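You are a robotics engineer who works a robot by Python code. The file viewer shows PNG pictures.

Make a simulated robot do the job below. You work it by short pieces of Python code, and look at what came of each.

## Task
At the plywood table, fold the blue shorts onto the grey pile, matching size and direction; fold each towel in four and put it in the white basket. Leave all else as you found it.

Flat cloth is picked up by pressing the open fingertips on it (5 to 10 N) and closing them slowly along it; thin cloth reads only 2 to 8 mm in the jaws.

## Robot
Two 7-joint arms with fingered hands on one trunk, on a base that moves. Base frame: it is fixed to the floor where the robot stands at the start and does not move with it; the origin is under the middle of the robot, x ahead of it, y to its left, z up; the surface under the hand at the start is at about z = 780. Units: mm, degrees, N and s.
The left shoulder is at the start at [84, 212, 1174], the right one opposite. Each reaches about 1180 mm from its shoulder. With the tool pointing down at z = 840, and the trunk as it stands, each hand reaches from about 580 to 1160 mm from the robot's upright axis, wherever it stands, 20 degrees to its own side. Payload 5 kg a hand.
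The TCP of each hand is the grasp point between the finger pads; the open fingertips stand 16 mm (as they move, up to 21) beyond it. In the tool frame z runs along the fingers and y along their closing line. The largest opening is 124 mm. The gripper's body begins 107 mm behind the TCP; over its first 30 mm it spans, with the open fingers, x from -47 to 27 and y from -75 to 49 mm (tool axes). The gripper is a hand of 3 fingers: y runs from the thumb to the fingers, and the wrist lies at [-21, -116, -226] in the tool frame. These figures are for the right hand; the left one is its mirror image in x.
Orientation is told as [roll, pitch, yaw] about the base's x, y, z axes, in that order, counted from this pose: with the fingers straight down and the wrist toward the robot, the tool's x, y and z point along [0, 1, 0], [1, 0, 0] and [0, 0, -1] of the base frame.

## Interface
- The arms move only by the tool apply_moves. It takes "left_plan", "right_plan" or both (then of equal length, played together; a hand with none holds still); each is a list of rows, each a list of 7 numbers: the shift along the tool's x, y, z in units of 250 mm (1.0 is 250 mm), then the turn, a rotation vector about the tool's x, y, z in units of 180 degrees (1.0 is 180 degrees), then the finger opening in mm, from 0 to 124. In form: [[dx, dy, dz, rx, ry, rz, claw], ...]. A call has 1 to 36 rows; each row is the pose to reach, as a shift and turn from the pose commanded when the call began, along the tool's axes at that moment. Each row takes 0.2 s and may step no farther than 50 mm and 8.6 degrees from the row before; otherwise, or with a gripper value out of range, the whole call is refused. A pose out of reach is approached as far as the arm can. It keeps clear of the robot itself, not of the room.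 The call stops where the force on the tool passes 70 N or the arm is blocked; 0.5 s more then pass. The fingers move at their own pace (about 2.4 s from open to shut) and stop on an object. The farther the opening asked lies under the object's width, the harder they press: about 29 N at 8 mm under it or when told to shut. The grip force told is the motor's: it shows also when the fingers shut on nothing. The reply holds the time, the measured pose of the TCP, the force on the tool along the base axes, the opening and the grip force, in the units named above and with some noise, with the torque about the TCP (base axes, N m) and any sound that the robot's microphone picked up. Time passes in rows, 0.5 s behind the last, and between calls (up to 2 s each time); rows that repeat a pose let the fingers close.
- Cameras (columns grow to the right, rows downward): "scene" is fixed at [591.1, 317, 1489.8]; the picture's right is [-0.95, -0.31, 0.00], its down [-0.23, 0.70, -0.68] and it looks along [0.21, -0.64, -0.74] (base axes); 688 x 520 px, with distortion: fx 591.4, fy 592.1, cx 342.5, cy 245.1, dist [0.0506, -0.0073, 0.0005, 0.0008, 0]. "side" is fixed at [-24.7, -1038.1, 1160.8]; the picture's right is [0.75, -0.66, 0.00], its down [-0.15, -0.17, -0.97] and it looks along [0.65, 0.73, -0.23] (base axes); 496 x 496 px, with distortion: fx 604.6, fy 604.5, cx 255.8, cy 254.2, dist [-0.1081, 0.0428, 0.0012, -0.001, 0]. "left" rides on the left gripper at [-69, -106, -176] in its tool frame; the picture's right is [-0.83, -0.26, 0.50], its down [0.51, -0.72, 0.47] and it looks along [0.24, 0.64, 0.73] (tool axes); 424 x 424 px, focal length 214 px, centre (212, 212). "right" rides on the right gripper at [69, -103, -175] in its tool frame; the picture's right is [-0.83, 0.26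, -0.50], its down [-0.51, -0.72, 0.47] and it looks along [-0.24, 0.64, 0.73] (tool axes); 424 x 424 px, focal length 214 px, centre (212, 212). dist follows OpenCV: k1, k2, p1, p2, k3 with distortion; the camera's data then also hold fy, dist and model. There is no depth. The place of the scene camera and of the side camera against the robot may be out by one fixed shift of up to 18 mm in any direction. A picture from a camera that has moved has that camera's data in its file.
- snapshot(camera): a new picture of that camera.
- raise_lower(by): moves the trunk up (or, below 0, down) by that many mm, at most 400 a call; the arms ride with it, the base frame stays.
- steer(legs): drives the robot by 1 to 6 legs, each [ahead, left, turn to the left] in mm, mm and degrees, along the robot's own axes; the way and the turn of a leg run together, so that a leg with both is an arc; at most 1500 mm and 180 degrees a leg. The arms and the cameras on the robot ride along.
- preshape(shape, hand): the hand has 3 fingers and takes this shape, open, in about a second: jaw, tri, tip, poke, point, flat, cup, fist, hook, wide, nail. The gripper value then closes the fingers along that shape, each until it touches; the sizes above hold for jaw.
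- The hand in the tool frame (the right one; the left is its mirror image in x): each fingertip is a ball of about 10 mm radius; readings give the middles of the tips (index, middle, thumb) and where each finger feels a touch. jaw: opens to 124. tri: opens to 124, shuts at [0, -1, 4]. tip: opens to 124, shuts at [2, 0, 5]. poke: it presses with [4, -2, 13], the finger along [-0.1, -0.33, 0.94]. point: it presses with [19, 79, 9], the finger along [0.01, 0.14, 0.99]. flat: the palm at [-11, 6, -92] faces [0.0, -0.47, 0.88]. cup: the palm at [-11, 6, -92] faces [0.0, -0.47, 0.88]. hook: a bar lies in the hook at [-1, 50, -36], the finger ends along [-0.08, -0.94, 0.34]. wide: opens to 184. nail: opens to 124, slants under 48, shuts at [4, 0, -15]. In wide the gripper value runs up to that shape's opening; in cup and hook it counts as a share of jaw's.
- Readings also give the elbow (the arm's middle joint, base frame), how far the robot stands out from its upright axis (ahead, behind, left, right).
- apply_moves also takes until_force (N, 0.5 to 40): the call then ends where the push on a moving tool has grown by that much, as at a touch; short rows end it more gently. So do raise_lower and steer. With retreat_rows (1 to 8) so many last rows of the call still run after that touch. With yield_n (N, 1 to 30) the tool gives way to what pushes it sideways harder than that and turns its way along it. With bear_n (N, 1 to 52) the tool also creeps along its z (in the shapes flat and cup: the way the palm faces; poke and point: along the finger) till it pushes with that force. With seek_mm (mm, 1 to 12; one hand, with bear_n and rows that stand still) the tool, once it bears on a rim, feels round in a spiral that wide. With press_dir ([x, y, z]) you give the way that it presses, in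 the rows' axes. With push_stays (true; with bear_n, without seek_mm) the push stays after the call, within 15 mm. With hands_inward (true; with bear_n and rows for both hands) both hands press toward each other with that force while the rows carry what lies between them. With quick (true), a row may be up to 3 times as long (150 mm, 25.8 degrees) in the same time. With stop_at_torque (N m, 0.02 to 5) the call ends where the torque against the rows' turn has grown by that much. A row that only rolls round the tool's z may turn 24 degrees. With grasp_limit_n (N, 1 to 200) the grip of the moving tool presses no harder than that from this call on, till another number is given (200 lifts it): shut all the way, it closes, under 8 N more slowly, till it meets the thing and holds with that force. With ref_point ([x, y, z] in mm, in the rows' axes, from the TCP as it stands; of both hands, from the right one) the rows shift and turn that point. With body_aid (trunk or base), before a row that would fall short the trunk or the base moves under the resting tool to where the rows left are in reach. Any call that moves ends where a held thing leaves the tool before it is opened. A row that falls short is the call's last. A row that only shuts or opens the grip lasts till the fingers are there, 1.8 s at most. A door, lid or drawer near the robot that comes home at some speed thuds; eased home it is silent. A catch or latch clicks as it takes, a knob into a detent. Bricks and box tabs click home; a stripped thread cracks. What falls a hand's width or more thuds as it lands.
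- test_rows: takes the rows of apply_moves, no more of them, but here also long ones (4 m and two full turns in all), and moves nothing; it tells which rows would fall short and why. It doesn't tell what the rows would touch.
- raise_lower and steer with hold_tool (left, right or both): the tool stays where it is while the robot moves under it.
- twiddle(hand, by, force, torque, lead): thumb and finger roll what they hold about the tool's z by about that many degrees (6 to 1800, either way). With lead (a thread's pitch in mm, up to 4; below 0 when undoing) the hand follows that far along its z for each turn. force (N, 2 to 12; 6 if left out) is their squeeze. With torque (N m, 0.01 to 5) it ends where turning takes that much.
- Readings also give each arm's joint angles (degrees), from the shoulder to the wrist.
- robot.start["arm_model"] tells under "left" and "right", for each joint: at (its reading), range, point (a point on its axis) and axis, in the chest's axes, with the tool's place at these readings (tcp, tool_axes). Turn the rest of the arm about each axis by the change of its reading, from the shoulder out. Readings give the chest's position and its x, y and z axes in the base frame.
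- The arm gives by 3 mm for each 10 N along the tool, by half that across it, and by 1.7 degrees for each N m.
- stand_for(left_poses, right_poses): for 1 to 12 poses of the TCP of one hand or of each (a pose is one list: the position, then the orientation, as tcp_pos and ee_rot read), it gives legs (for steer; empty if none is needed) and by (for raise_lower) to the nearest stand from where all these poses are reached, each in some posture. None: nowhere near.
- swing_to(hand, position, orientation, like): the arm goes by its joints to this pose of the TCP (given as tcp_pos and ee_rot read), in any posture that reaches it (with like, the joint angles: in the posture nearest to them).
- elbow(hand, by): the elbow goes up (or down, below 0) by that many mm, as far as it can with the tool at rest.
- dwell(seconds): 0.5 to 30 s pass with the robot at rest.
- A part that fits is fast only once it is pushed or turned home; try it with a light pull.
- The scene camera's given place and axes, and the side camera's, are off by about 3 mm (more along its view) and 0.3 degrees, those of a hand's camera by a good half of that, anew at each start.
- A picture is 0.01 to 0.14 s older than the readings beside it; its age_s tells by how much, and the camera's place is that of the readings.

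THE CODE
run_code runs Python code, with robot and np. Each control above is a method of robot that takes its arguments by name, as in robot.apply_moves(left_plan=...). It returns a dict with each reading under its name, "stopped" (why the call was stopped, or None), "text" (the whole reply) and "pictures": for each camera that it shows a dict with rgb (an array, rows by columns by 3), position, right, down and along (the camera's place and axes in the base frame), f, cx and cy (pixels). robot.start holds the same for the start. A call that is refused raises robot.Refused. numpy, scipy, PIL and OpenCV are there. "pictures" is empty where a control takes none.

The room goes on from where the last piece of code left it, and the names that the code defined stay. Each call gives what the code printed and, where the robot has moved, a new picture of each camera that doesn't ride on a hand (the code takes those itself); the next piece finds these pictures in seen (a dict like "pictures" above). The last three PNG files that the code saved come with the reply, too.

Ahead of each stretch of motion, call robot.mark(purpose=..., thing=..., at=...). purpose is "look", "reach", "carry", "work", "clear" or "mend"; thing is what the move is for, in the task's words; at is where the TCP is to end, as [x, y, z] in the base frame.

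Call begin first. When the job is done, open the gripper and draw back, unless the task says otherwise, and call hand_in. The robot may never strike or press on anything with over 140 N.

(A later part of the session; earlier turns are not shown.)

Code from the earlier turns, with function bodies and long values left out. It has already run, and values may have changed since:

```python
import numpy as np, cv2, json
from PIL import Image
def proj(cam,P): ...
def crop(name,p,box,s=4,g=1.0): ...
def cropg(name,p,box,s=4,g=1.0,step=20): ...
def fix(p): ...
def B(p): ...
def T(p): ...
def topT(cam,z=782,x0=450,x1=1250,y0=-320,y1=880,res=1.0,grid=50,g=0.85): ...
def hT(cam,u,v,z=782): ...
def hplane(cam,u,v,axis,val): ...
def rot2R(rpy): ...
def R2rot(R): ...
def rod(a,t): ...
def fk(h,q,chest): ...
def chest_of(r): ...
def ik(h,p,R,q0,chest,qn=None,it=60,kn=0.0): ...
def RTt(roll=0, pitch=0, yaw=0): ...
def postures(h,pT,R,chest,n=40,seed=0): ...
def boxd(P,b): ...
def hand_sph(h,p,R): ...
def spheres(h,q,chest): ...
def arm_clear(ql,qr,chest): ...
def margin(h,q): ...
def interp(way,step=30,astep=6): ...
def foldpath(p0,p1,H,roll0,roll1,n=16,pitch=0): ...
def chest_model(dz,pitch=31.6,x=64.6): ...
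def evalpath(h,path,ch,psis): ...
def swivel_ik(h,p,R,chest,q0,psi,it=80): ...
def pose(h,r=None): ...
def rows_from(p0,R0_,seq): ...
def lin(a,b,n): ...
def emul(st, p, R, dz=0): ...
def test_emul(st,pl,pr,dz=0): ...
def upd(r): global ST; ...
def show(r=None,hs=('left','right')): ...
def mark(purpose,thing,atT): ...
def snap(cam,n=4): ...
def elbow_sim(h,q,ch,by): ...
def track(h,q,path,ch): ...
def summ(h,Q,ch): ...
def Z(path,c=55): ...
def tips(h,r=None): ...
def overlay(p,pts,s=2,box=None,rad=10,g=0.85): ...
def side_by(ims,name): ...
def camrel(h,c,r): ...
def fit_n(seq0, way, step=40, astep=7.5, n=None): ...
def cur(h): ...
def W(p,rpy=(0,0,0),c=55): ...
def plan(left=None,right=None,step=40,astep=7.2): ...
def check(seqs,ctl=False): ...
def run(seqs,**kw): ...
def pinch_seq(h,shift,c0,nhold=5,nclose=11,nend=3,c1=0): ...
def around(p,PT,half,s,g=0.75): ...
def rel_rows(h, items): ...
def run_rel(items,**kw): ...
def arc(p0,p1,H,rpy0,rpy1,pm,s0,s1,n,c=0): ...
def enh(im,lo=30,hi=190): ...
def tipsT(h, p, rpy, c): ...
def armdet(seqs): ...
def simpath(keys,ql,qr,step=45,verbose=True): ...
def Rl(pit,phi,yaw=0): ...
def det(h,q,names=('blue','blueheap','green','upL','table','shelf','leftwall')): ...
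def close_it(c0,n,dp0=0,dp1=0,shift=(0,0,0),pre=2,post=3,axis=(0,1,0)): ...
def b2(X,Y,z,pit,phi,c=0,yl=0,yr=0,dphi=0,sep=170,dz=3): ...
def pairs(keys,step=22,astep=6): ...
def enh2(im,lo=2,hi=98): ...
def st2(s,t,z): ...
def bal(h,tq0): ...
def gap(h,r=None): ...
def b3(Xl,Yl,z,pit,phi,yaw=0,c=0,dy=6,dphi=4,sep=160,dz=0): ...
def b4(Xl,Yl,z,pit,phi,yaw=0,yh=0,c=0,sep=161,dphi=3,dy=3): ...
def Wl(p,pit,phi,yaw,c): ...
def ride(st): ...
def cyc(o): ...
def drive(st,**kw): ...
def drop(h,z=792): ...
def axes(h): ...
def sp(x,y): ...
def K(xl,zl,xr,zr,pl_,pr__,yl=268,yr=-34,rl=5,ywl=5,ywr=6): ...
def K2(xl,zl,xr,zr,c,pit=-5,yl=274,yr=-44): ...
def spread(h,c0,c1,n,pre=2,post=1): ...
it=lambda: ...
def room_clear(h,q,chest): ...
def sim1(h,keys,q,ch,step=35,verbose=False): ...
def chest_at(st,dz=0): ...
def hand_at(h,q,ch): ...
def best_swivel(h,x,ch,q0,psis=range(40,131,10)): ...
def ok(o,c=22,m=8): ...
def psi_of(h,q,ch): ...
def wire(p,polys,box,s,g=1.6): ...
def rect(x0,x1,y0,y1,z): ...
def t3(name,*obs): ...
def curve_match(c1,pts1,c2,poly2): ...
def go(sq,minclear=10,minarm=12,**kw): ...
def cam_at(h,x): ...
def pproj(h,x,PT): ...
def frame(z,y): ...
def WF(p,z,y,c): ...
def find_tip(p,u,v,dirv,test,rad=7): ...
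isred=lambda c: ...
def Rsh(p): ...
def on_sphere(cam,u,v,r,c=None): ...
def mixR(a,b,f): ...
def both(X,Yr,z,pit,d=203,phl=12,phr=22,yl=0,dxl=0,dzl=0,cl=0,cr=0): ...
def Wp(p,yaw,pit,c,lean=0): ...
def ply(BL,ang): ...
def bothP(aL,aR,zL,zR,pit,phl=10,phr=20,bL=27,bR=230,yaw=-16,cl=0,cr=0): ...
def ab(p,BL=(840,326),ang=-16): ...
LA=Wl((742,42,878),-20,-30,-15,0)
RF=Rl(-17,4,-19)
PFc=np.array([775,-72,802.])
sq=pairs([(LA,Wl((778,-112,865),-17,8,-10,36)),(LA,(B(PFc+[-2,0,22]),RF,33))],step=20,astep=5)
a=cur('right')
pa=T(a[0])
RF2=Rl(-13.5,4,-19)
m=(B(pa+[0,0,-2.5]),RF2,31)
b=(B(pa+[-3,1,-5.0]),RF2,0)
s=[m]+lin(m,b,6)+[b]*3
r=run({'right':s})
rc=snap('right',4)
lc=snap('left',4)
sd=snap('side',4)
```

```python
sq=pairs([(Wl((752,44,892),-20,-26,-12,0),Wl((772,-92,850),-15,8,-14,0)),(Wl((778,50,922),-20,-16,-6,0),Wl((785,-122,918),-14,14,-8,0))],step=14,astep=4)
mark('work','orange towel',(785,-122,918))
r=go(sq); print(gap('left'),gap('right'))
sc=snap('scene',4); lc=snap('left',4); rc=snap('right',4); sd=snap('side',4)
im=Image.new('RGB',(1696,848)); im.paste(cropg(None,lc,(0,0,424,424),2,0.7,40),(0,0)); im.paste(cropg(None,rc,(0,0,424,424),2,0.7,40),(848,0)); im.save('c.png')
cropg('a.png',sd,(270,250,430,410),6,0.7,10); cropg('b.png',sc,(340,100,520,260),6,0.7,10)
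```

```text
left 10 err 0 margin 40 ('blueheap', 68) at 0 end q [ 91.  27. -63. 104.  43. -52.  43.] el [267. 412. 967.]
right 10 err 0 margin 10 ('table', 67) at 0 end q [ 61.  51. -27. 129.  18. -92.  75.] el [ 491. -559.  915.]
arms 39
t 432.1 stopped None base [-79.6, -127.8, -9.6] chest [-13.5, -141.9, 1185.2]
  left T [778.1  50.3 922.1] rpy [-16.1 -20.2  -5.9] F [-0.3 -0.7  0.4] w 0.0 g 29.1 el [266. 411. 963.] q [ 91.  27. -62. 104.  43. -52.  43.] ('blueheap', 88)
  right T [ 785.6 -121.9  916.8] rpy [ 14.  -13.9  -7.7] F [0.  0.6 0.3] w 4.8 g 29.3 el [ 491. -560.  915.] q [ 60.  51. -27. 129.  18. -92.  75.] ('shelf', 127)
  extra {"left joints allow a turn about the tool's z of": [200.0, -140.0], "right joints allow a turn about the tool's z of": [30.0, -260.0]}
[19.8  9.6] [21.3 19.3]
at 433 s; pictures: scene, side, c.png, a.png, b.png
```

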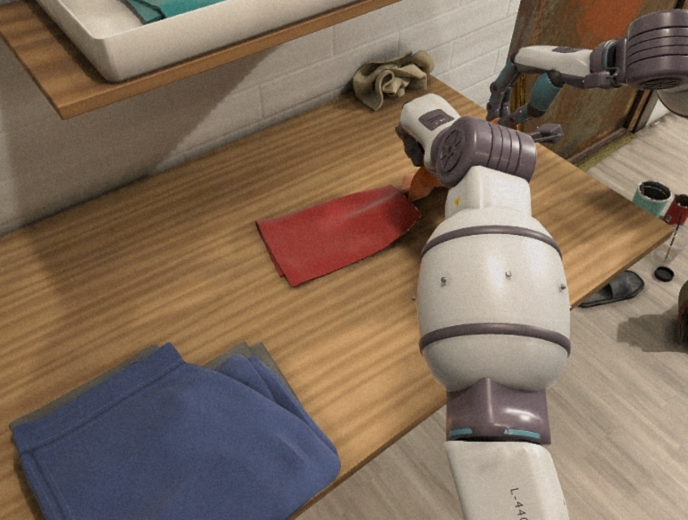

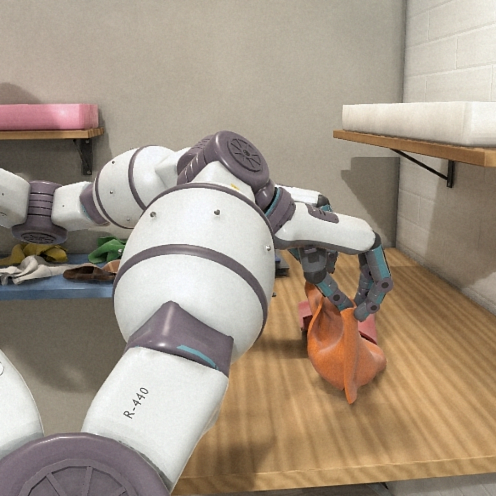

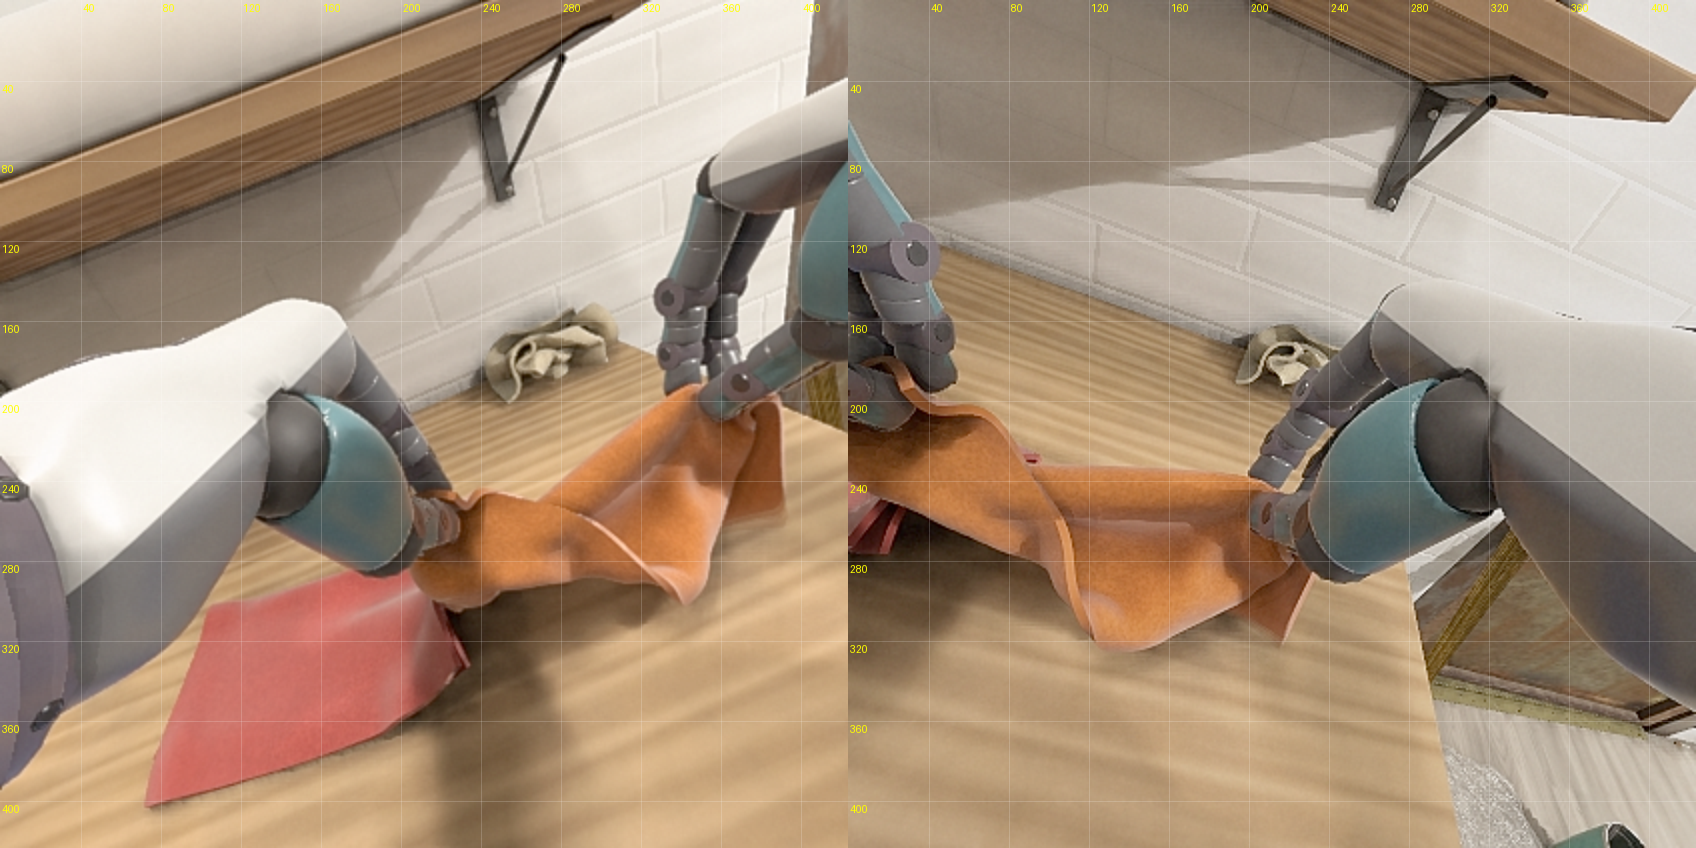

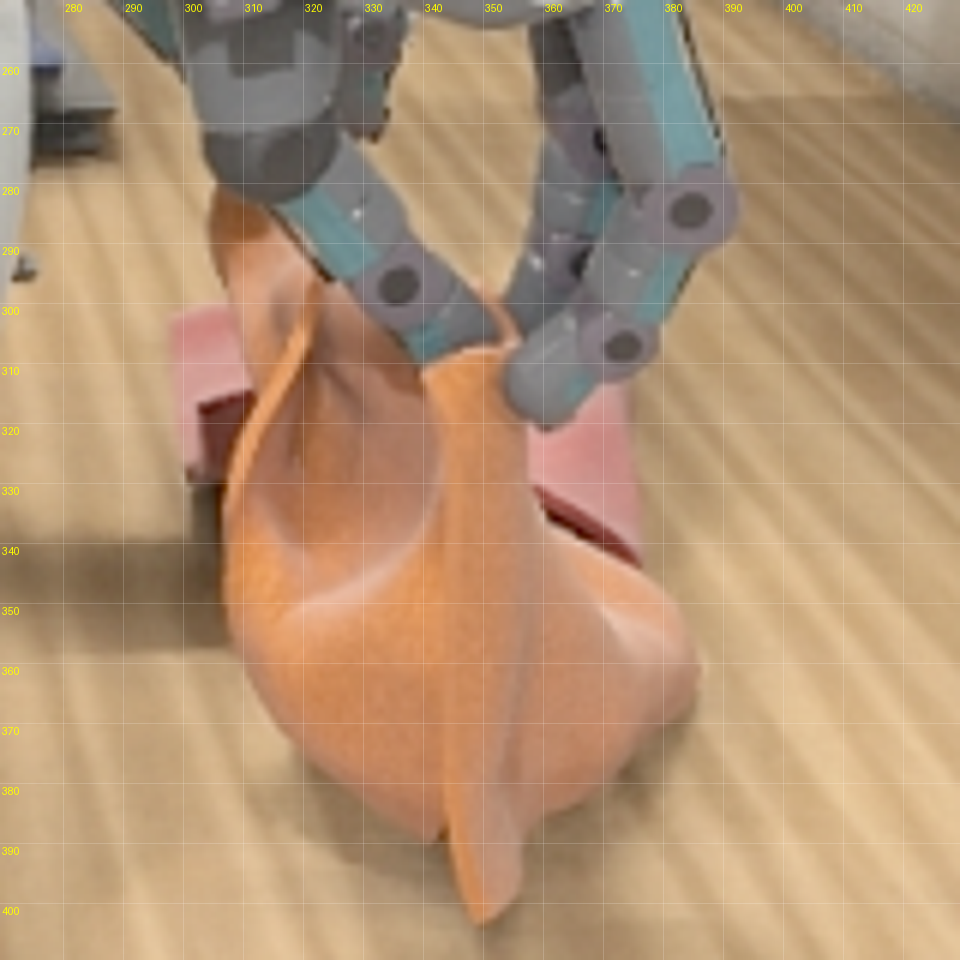

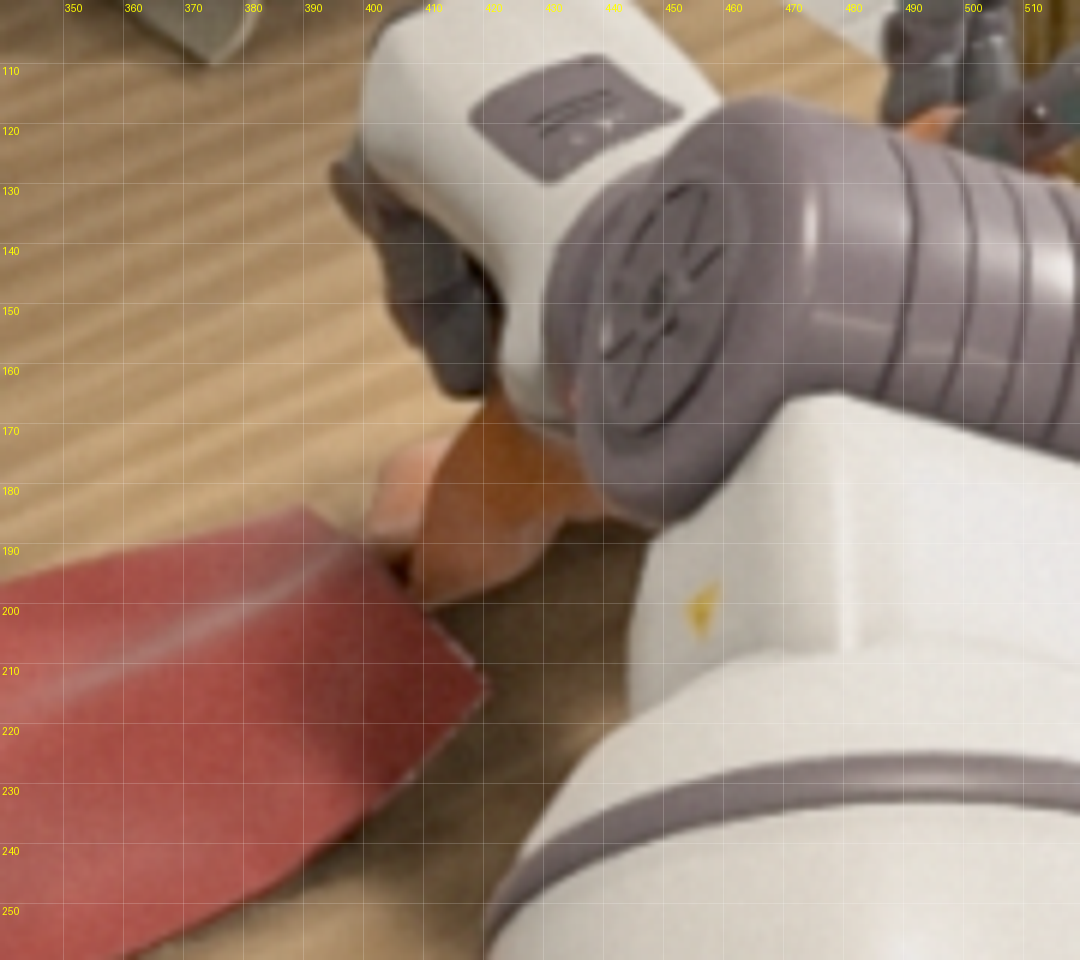

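```python
t3('C4',(rc,218,322),(sd,350,403)); t3('C3',(rc,125,321),(lc,343,301)); t3('C3 b',(rc,135,325),(sd,341,389)); t3('red corner',(sc,420,213),(lc,234,333)); t3('red corner',(sc,420,213),(sd,302,317))
t3('link',(sc,400,191),(lc,216,296)); print('red left', hT(sc,292,287,786).round(),hT(sc,256,222,800).round())
sq=pairs([(Wl((795,52,995),-22,-8,-3,0),Wl((792,-124,928),-14,14,-5,0))],step=12,astep=4)
mark('work','orange towel',(795,52,995))
r=go(sq); print(gap('left'),gap('right'))
sc=snap('scene',4); lc=snap('left',4); rc=snap('right',4); sd=snap('side',4)
im=Image.new('RGB',(1696,848)); im.paste(cropg(None,lc,(0,0,424,424),2,0.7,40),(0,0)); im.paste(cropg(None,rc,(0,0,424,424),2,0.7,40),(848,0)); im.save('c.png')
cropg('a.png',sd,(270,220,430,410),6,0.7,10); cropg('b.png',sc,(240,100,520,300),4,0.7,20)
```

```text
C4 [ 780. -168.  797.] [[np.float64(-0.1), np.float64(0.5)], [np.float64(0.4), np.float64(-0.2)]]
C3 [742. -58. 819.] [[np.float64(-1.0), np.float64(5.8)], [np.float64(-4.1), np.float64(-4.0)]]
C3 b [782. -67. 763.] [[np.float64(4.0), np.float64(-10.1)], [np.float64(-7.7), np.float64(3.0)]]
red corner [767.  69. 821.] [[np.float64(3.3), np.float64(4.6)], [np.float64(-3.9), np.float64(-7.8)]]
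red corner [764.  78. 834.] [[np.float64(1.3), np.float64(2.1)], [np.float64(1.9), np.float64(-1.3)]]
link [817.  72. 833.] [[np.float64(2.4), np.float64(5.2)], [np.float64(-2.5), np.float64(-7.0)]]
red left [801. 307. 786.] [942. 283. 800.]
left 7 err 0 margin 38 ('shelf', 81) at 6 end q [ 97.  24. -62. 106.  36. -63.  48.] el [ 305.  400. 1004.]
right 7 err 0 margin 15 ('shelf', 113) at 6 end q [ 61.  52. -26. 128.  21. -89.  73.] el [ 493. -567.  924.]
arms 55
t 435.0 stopped None base [-79.6, -127.8, -9.6] chest [-13.5, -141.8, 1184.1]
  left T [794.7  51.6 994.8] rpy [ -8.  -21.9  -3.1] F [ 0.3 -0.4  0. ] w 0.0 g 29.0 el [ 306.  400. 1003.] q [ 97.  24. -62. 106.  36. -64.  48.] ('shelf', 81)
  right T [ 792.1 -124.5  928.1] rpy [ 14.2 -13.9  -5.3] F [ 0.2  0.5 -0.1] w 2.2 g 29.3 el [ 492. -566.  922.] q [ 61.  52. -26. 128.  21. -90.  73.] ('shelf', 113)
  extra {"left joints allow a turn about the tool's z of": [210.0, -130.0], "right joints allow a turn about the tool's z of": [30.0, -250.0]}
[19.8  9.6] [20.  13.3]
at 436 s; pictures: scene, side, c.png, a.png, b.png
```

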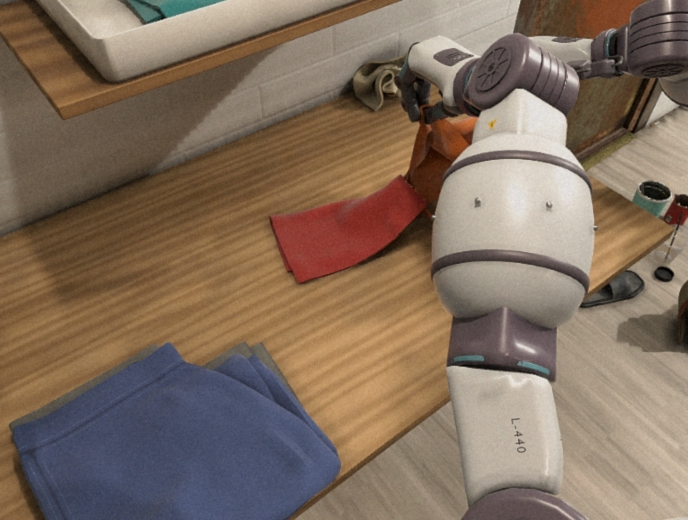

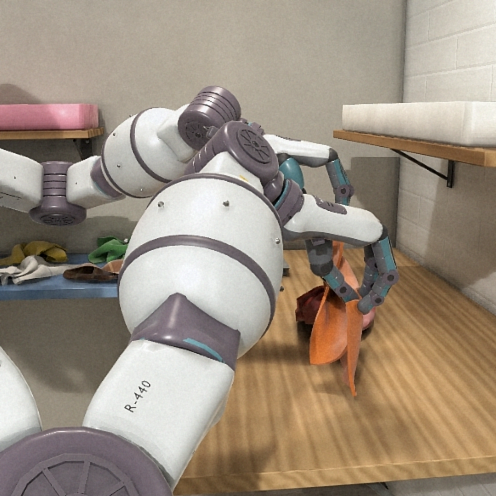

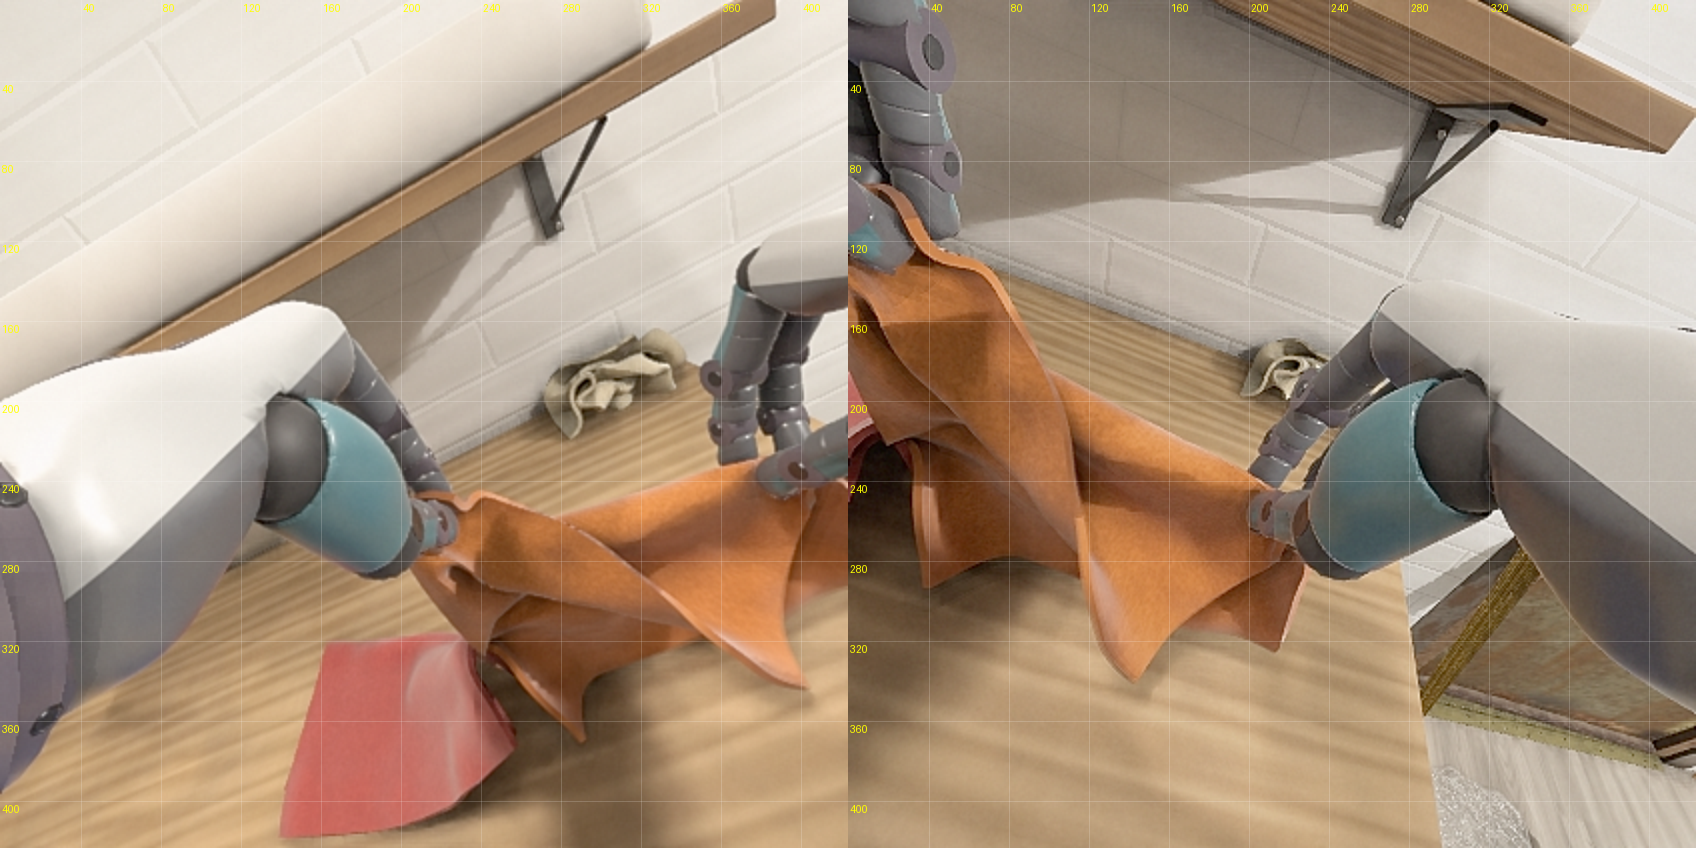

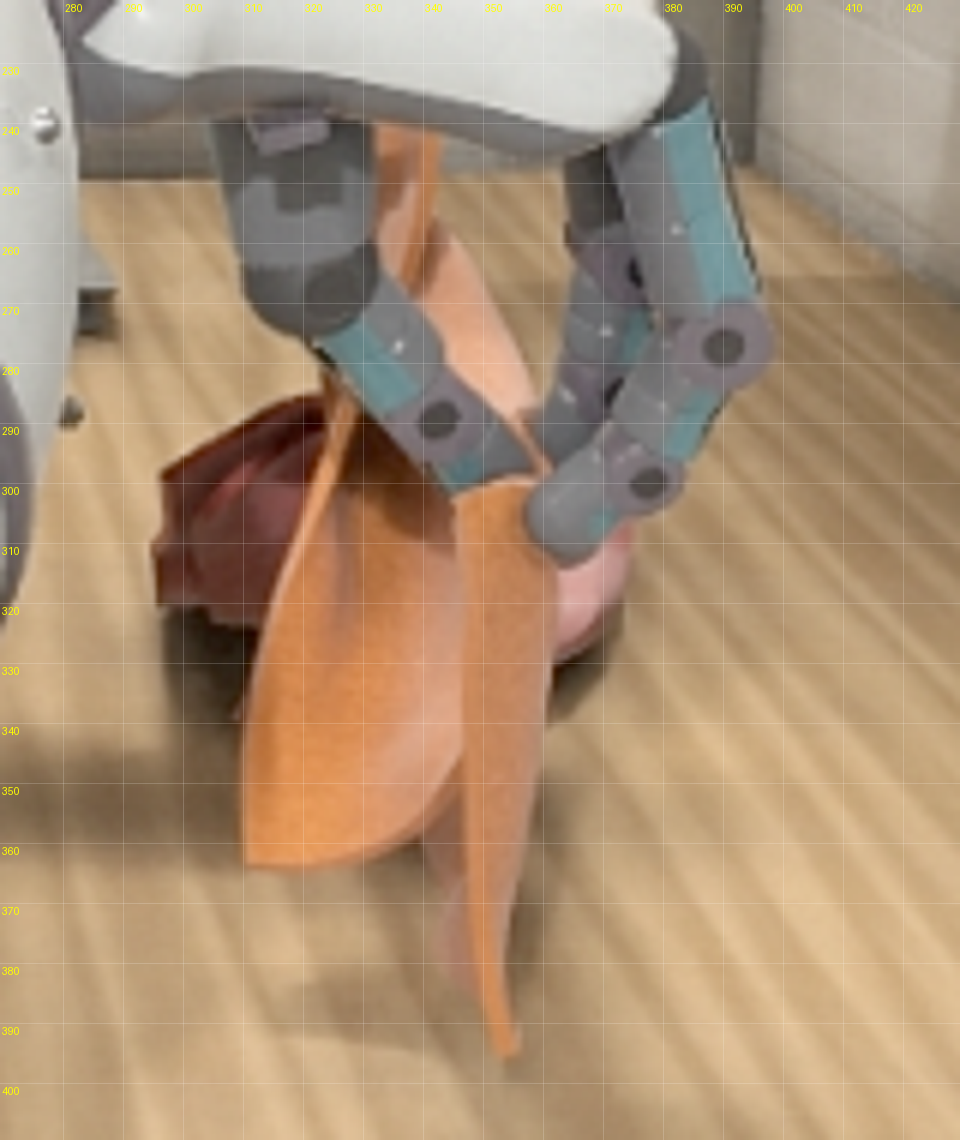

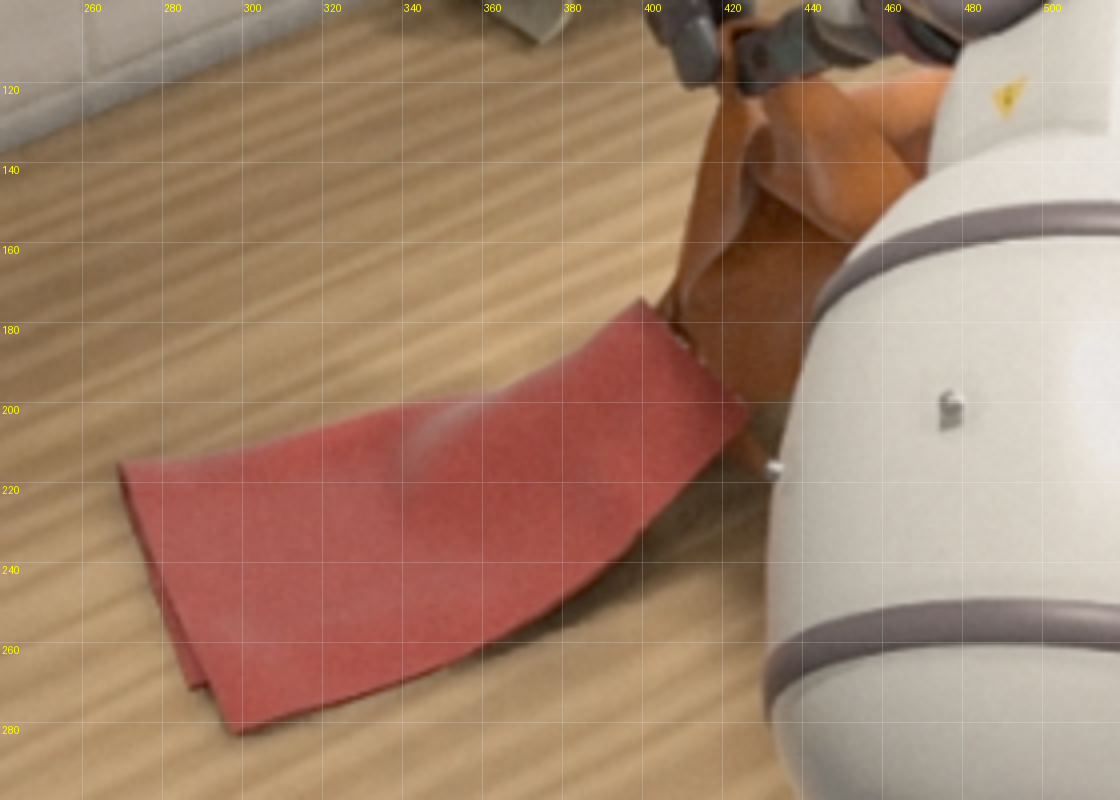

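```python
C1=t3('C1',(lc,290,370),(rc,40,293)); t3('C1 s',(rc,40,293),(sc,434,221)); t3('C1 sd',(rc,40,293),(sd,309,339))
C3=t3('C3',(rc,143,340),(sd,310.5,363.5)); C4=t3('C4',(rc,215,325),(sd,354,396))
t3('link',(lc,243,326),(rc,20,221)); t3('link',(sc,409,180),(rc,20,221))
print('hem'); curve_match(rc,[(60,280),(80,277),(105,287)],lc,[(290,370),(292,345),(310,333),(345,321),(360,316)])
t3('red TR',(sc,426,202),(lc,257,372)); t3('red fold',(sc,400,174),(lc,228,318))
print('red left', hT(sc,298,283,786).round(),hT(sc,287,271,784).round(),hT(sc,269,215,800).round())
```

```text
C1 [769.  46. 793.] [[np.float64(-1.3), np.float64(-3.0)], [np.float64(-1.8), np.float64(3.0)]]
C1 s [768.  43. 799.] [[np.float64(-0.7), np.float64(1.9)], [np.float64(-0.8), np.float64(-0.8)]]
C1 sd [766.  40. 807.] [[np.float64(-0.1), np.float64(0.2)], [np.float64(0.2), np.float64(-0.1)]]
C3 [743. -85. 819.] [[np.float64(-0.0), np.float64(0.1)], [np.float64(0.1), np.float64(-0.0)]]
C4 [ 785. -167.  806.] [[np.float64(-0.0), np.float64(0.2)], [np.float64(0.2), np.float64(-0.1)]]
link [794.  71. 879.] [[np.float64(-0.7), np.float64(-2.3)], [np.float64(-1.8), np.float64(2.4)]]
link [801.  74. 877.] [[np.float64(0.8), np.float64(1.5)], [np.float64(1.3), np.float64(-2.4)]]
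hem
(60, 280) [763.  12. 853.] 0.0
(80, 277) [774.   1. 842.] 6.6
(105, 287) [825.  -4. 742.] 3.4
red TR [753.  76. 863.] [[np.float64(3.1), np.float64(3.2)], [np.float64(-3.9), np.float64(-6.4)]]
red fold [809.  86. 888.] [[np.float64(1.7), np.float64(2.8)], [np.float64(-1.8), np.float64(-3.9)]]
red left [802. 295. 786.] [834. 294. 784.] [943. 257. 800.]
at 436 s; pictures: none, as the robot has not moved
```

```python
K=[(Wl((800,38,985),-22,-8,-2,0),Wl((784,-138,922),-14,14,-3,0)),
   (Wl((830,28,955),-20,-8,0,0),Wl((792,-140,908),-12,13,0,0)),
   (Wl((850,24,915),-20,-8,0,0),Wl((814,-142,893),-10,12,0,0)),
   (Wl((838,22,877),-26,-8,0,0),Wl((846,-151,862),-5,10,0,0))]
sq=pairs(K,step=12,astep=4)
mark('work','orange towel',(846,-151,862))
r=go(sq); print(gap('left'),gap('right'))
sc=snap('scene',4); lc=snap('left',4); rc=snap('right',4); sd=snap('side',4)
im=Image.new('RGB',(1696,848)); im.paste(cropg(None,lc,(0,0,424,424),2,0.7,40),(0,0)); im.paste(cropg(None,rc,(0,0,424,424),2,0.7,40),(848,0)); im.save('c.png')
cropg('a.png',sd,(270,250,450,430),5,0.7,10); cropg('b.png',sc,(240,100,520,300),4,0.7,20)
```

```text
left 14 err 0 margin 39 ('shelf', 71) at 5 end q [ 89.  19. -66.  98.  18. -54.  54.] el [305. 353. 933.]
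right 14 err 0 margin 15 ('shelf', 118) at 0 end q [ 62.  53. -26. 115.  31. -82.  63.] el [ 495. -571.  930.]
arms 33
t 439.8 stopped None base [-79.5, -127.8, -9.7] chest [-13.7, -141.7, 1184.5]
  left T [837.6  22.3 877.6] rpy [ -8.1 -25.9   0.1] F [ 0.3 -0.2  0.3] w 0.0 g 29.3 el [305. 353. 933.] q [ 89.  18. -66.  98.  19. -54.  54.] ('blueheap', 109)
  right T [ 846.  -150.5  862.6] rpy [10.3 -5.3  0.4] F [0.2 0.5 0.4] w 1.9 g 29.3 el [ 494. -572.  931.] q [ 61.  53. -26. 115.  32. -81.  62.] ('shelf', 126)
  extra {"left joints allow a turn about the tool's z of": [40.0, -110.0], "right joints allow a turn about the tool's z of": [100.0, -230.0]}
[19.8  9.6] [20.5 13.3]
at 440 s; pictures: scene, side, c.png, a.png, b.png
```

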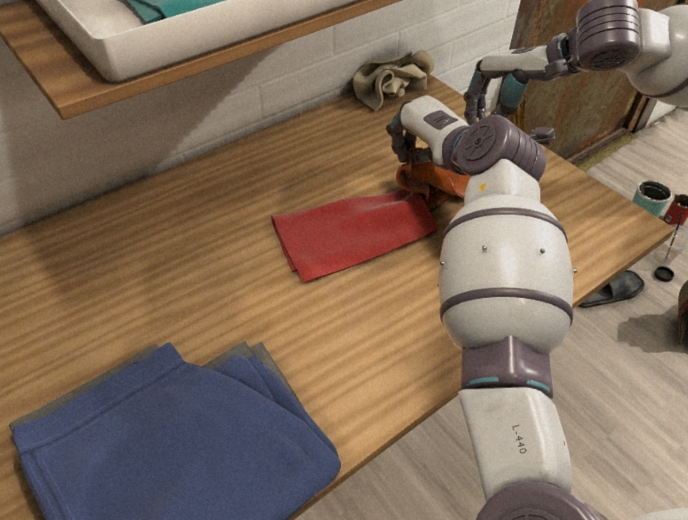

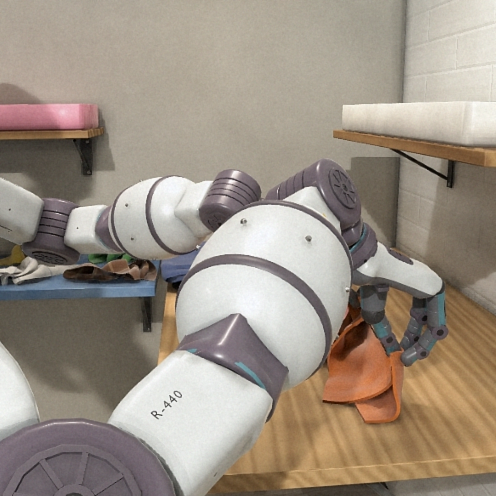

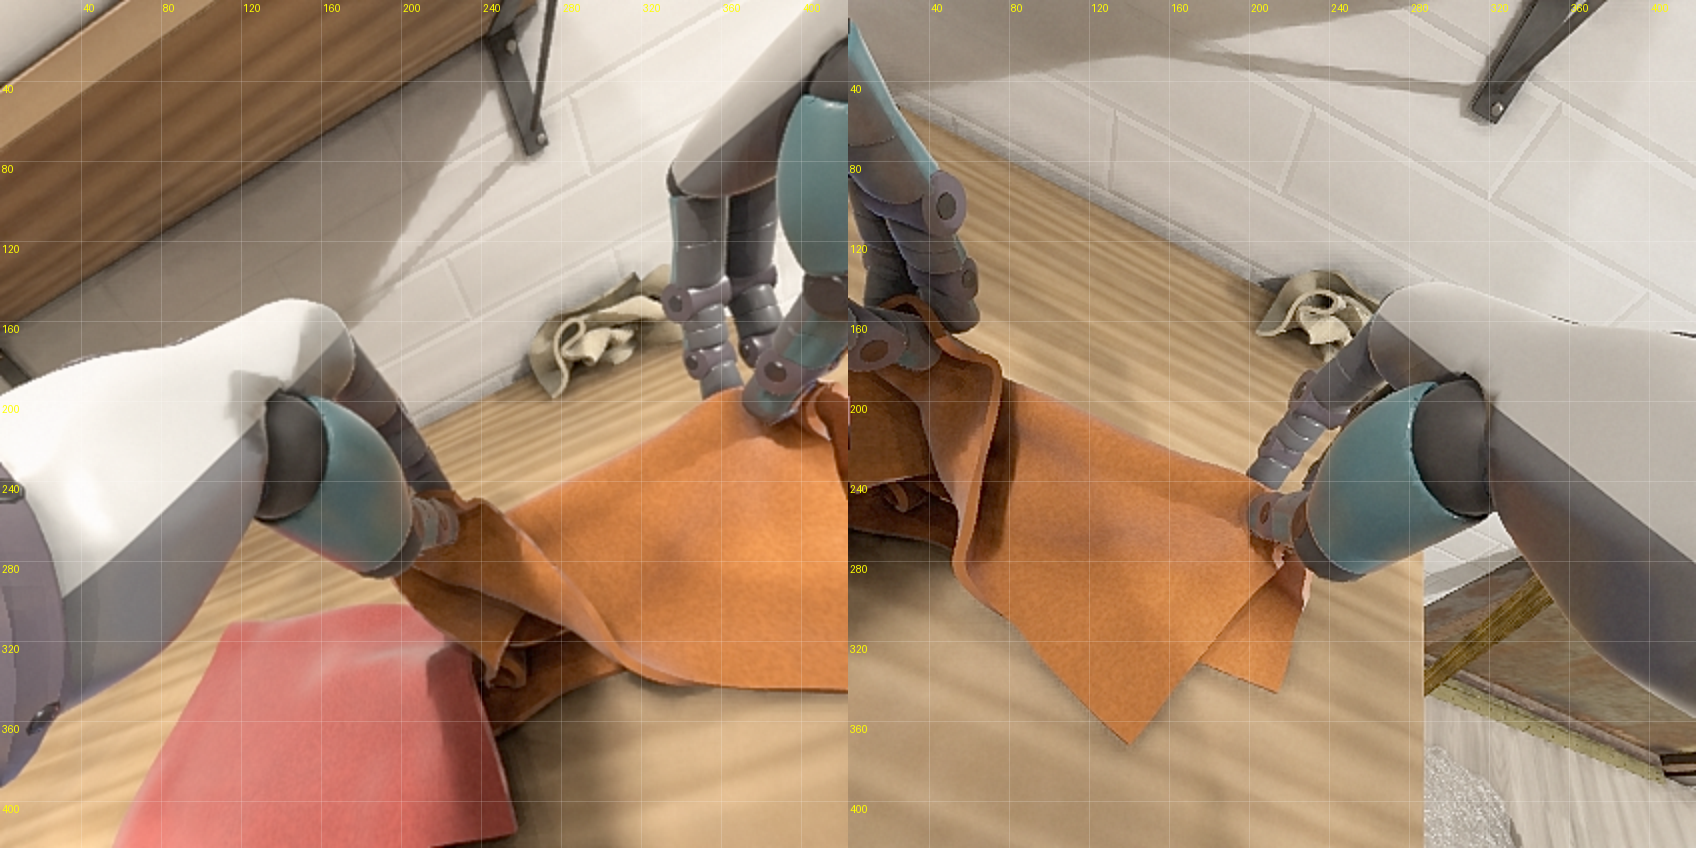

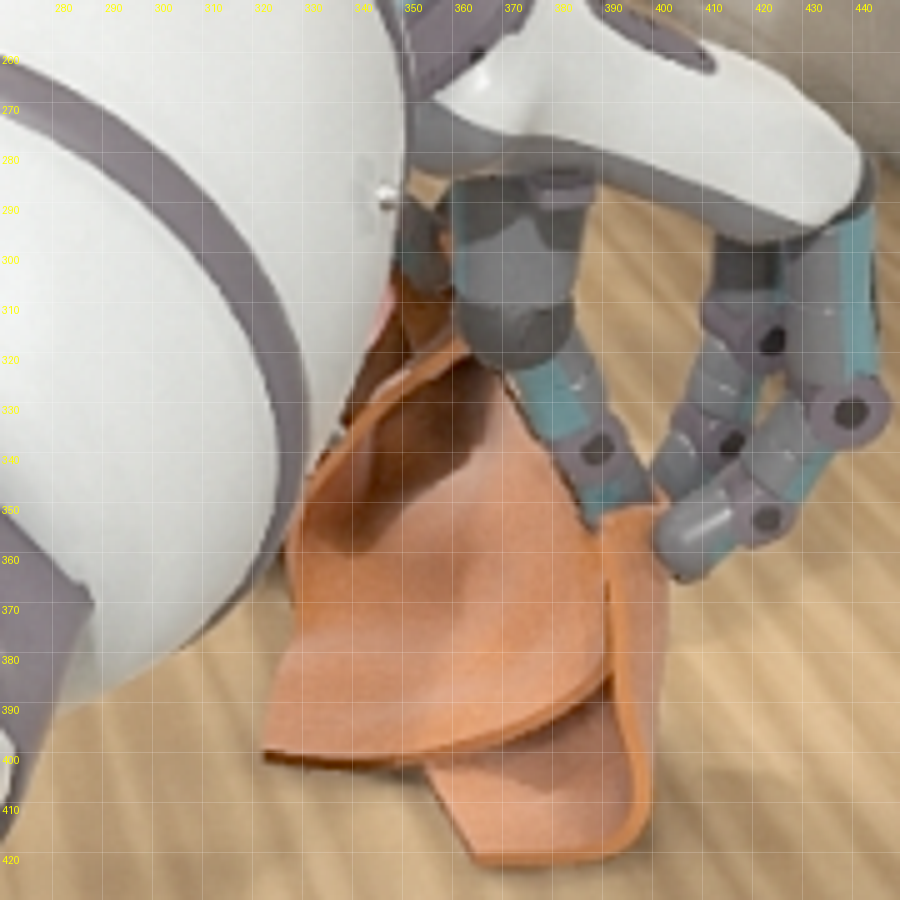

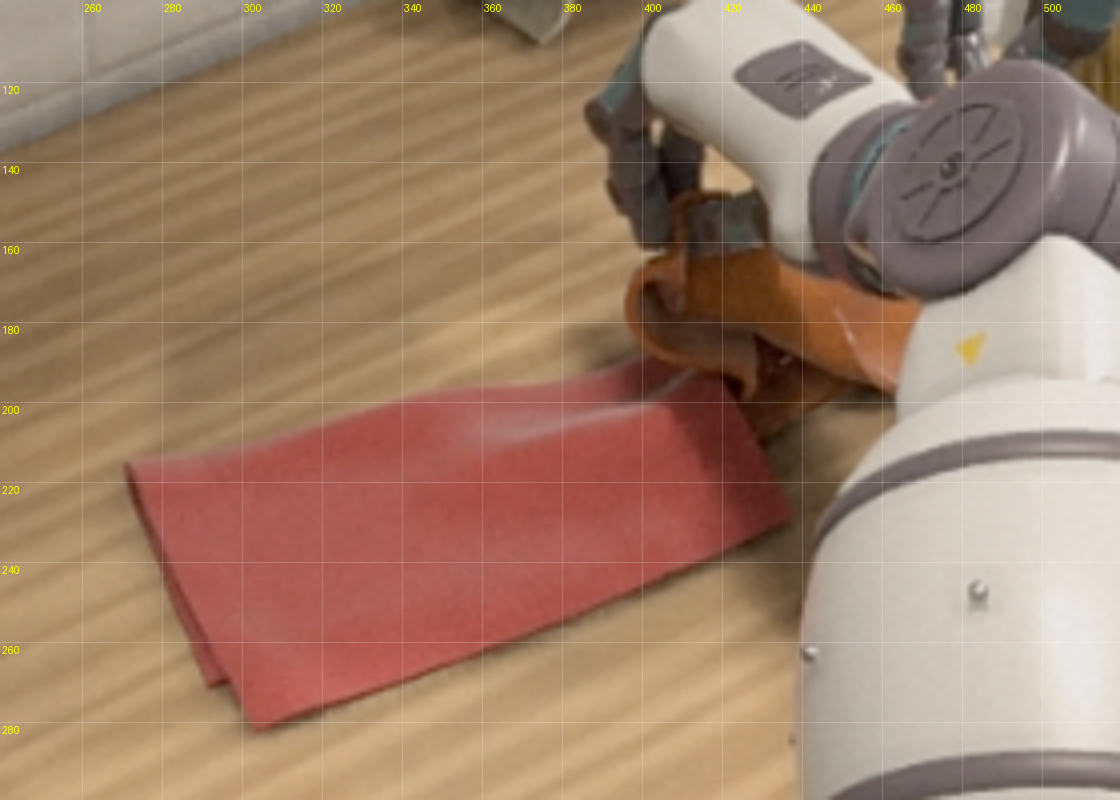

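```python
C3=t3('C3',(rc,140,371),(sd,323,400.5)); C4=t3('C4',(rc,215,345),(sd,365,421))
print('hem',hT(rc,176,331,784).round(),hT(rc,50,274,784).round(),hT(rc,2,266,784).round(),'lc',hT(lc,250,368,784).round(),hT(lc,285,343,784).round(),hT(lc,312,335,784).round())
t3('link',(lc,245,343),(sc,427,198)); t3('loop',(lc,197,289),(sc,397,176)); t3('link',(lc,245,343),(rc,10,250))
print('red',hT(sc,304,282,786).round(),hT(sc,291,271,784).round(),hT(sc,271,215,800).round(),hT(sc,437,228,788).round(),hT(sc,400,189,795).round())
cropg('a.png',lc,(180,230,330,424),6,0.55,10); cropg('b.png',rc,(0,140,130,330),6,0.55,10); cropg('c.png',sc,(385,140,470,235),10,0.55,10)
```

```text
C3 [ 752. -130.  783.] [[np.float64(0.3), np.float64(-0.5)], [np.float64(-0.3), np.float64(0.0)]]
C4 [ 793. -194.  784.] [[np.float64(-0.1), np.float64(0.3)], [np.float64(0.3), np.float64(-0.1)]]
hem [ 792. -149.  784.] [797.  -9. 784.] [788.  30. 784.] lc [779.  37. 784.] [789.  -2. 784.] [787. -28. 784.]
link [793.  30. 814.] [[np.float64(-3.7), np.float64(-9.5)], [np.float64(2.6), np.float64(4.1)]]
loop [843.  61. 847.] [[np.float64(-0.9), np.float64(-4.6)], [np.float64(0.8), np.float64(2.9)]]
link [803.  37. 784.] [[np.float64(-0.1), np.float64(-0.1)], [np.float64(0.1), np.float64(0.1)]]
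red [798. 286. 786.] [830. 289. 784.] [941. 254. 800.] [757.  43. 788.] [863.  34. 795.]
at 440 s; pictures: a.png, b.png, c.png
```

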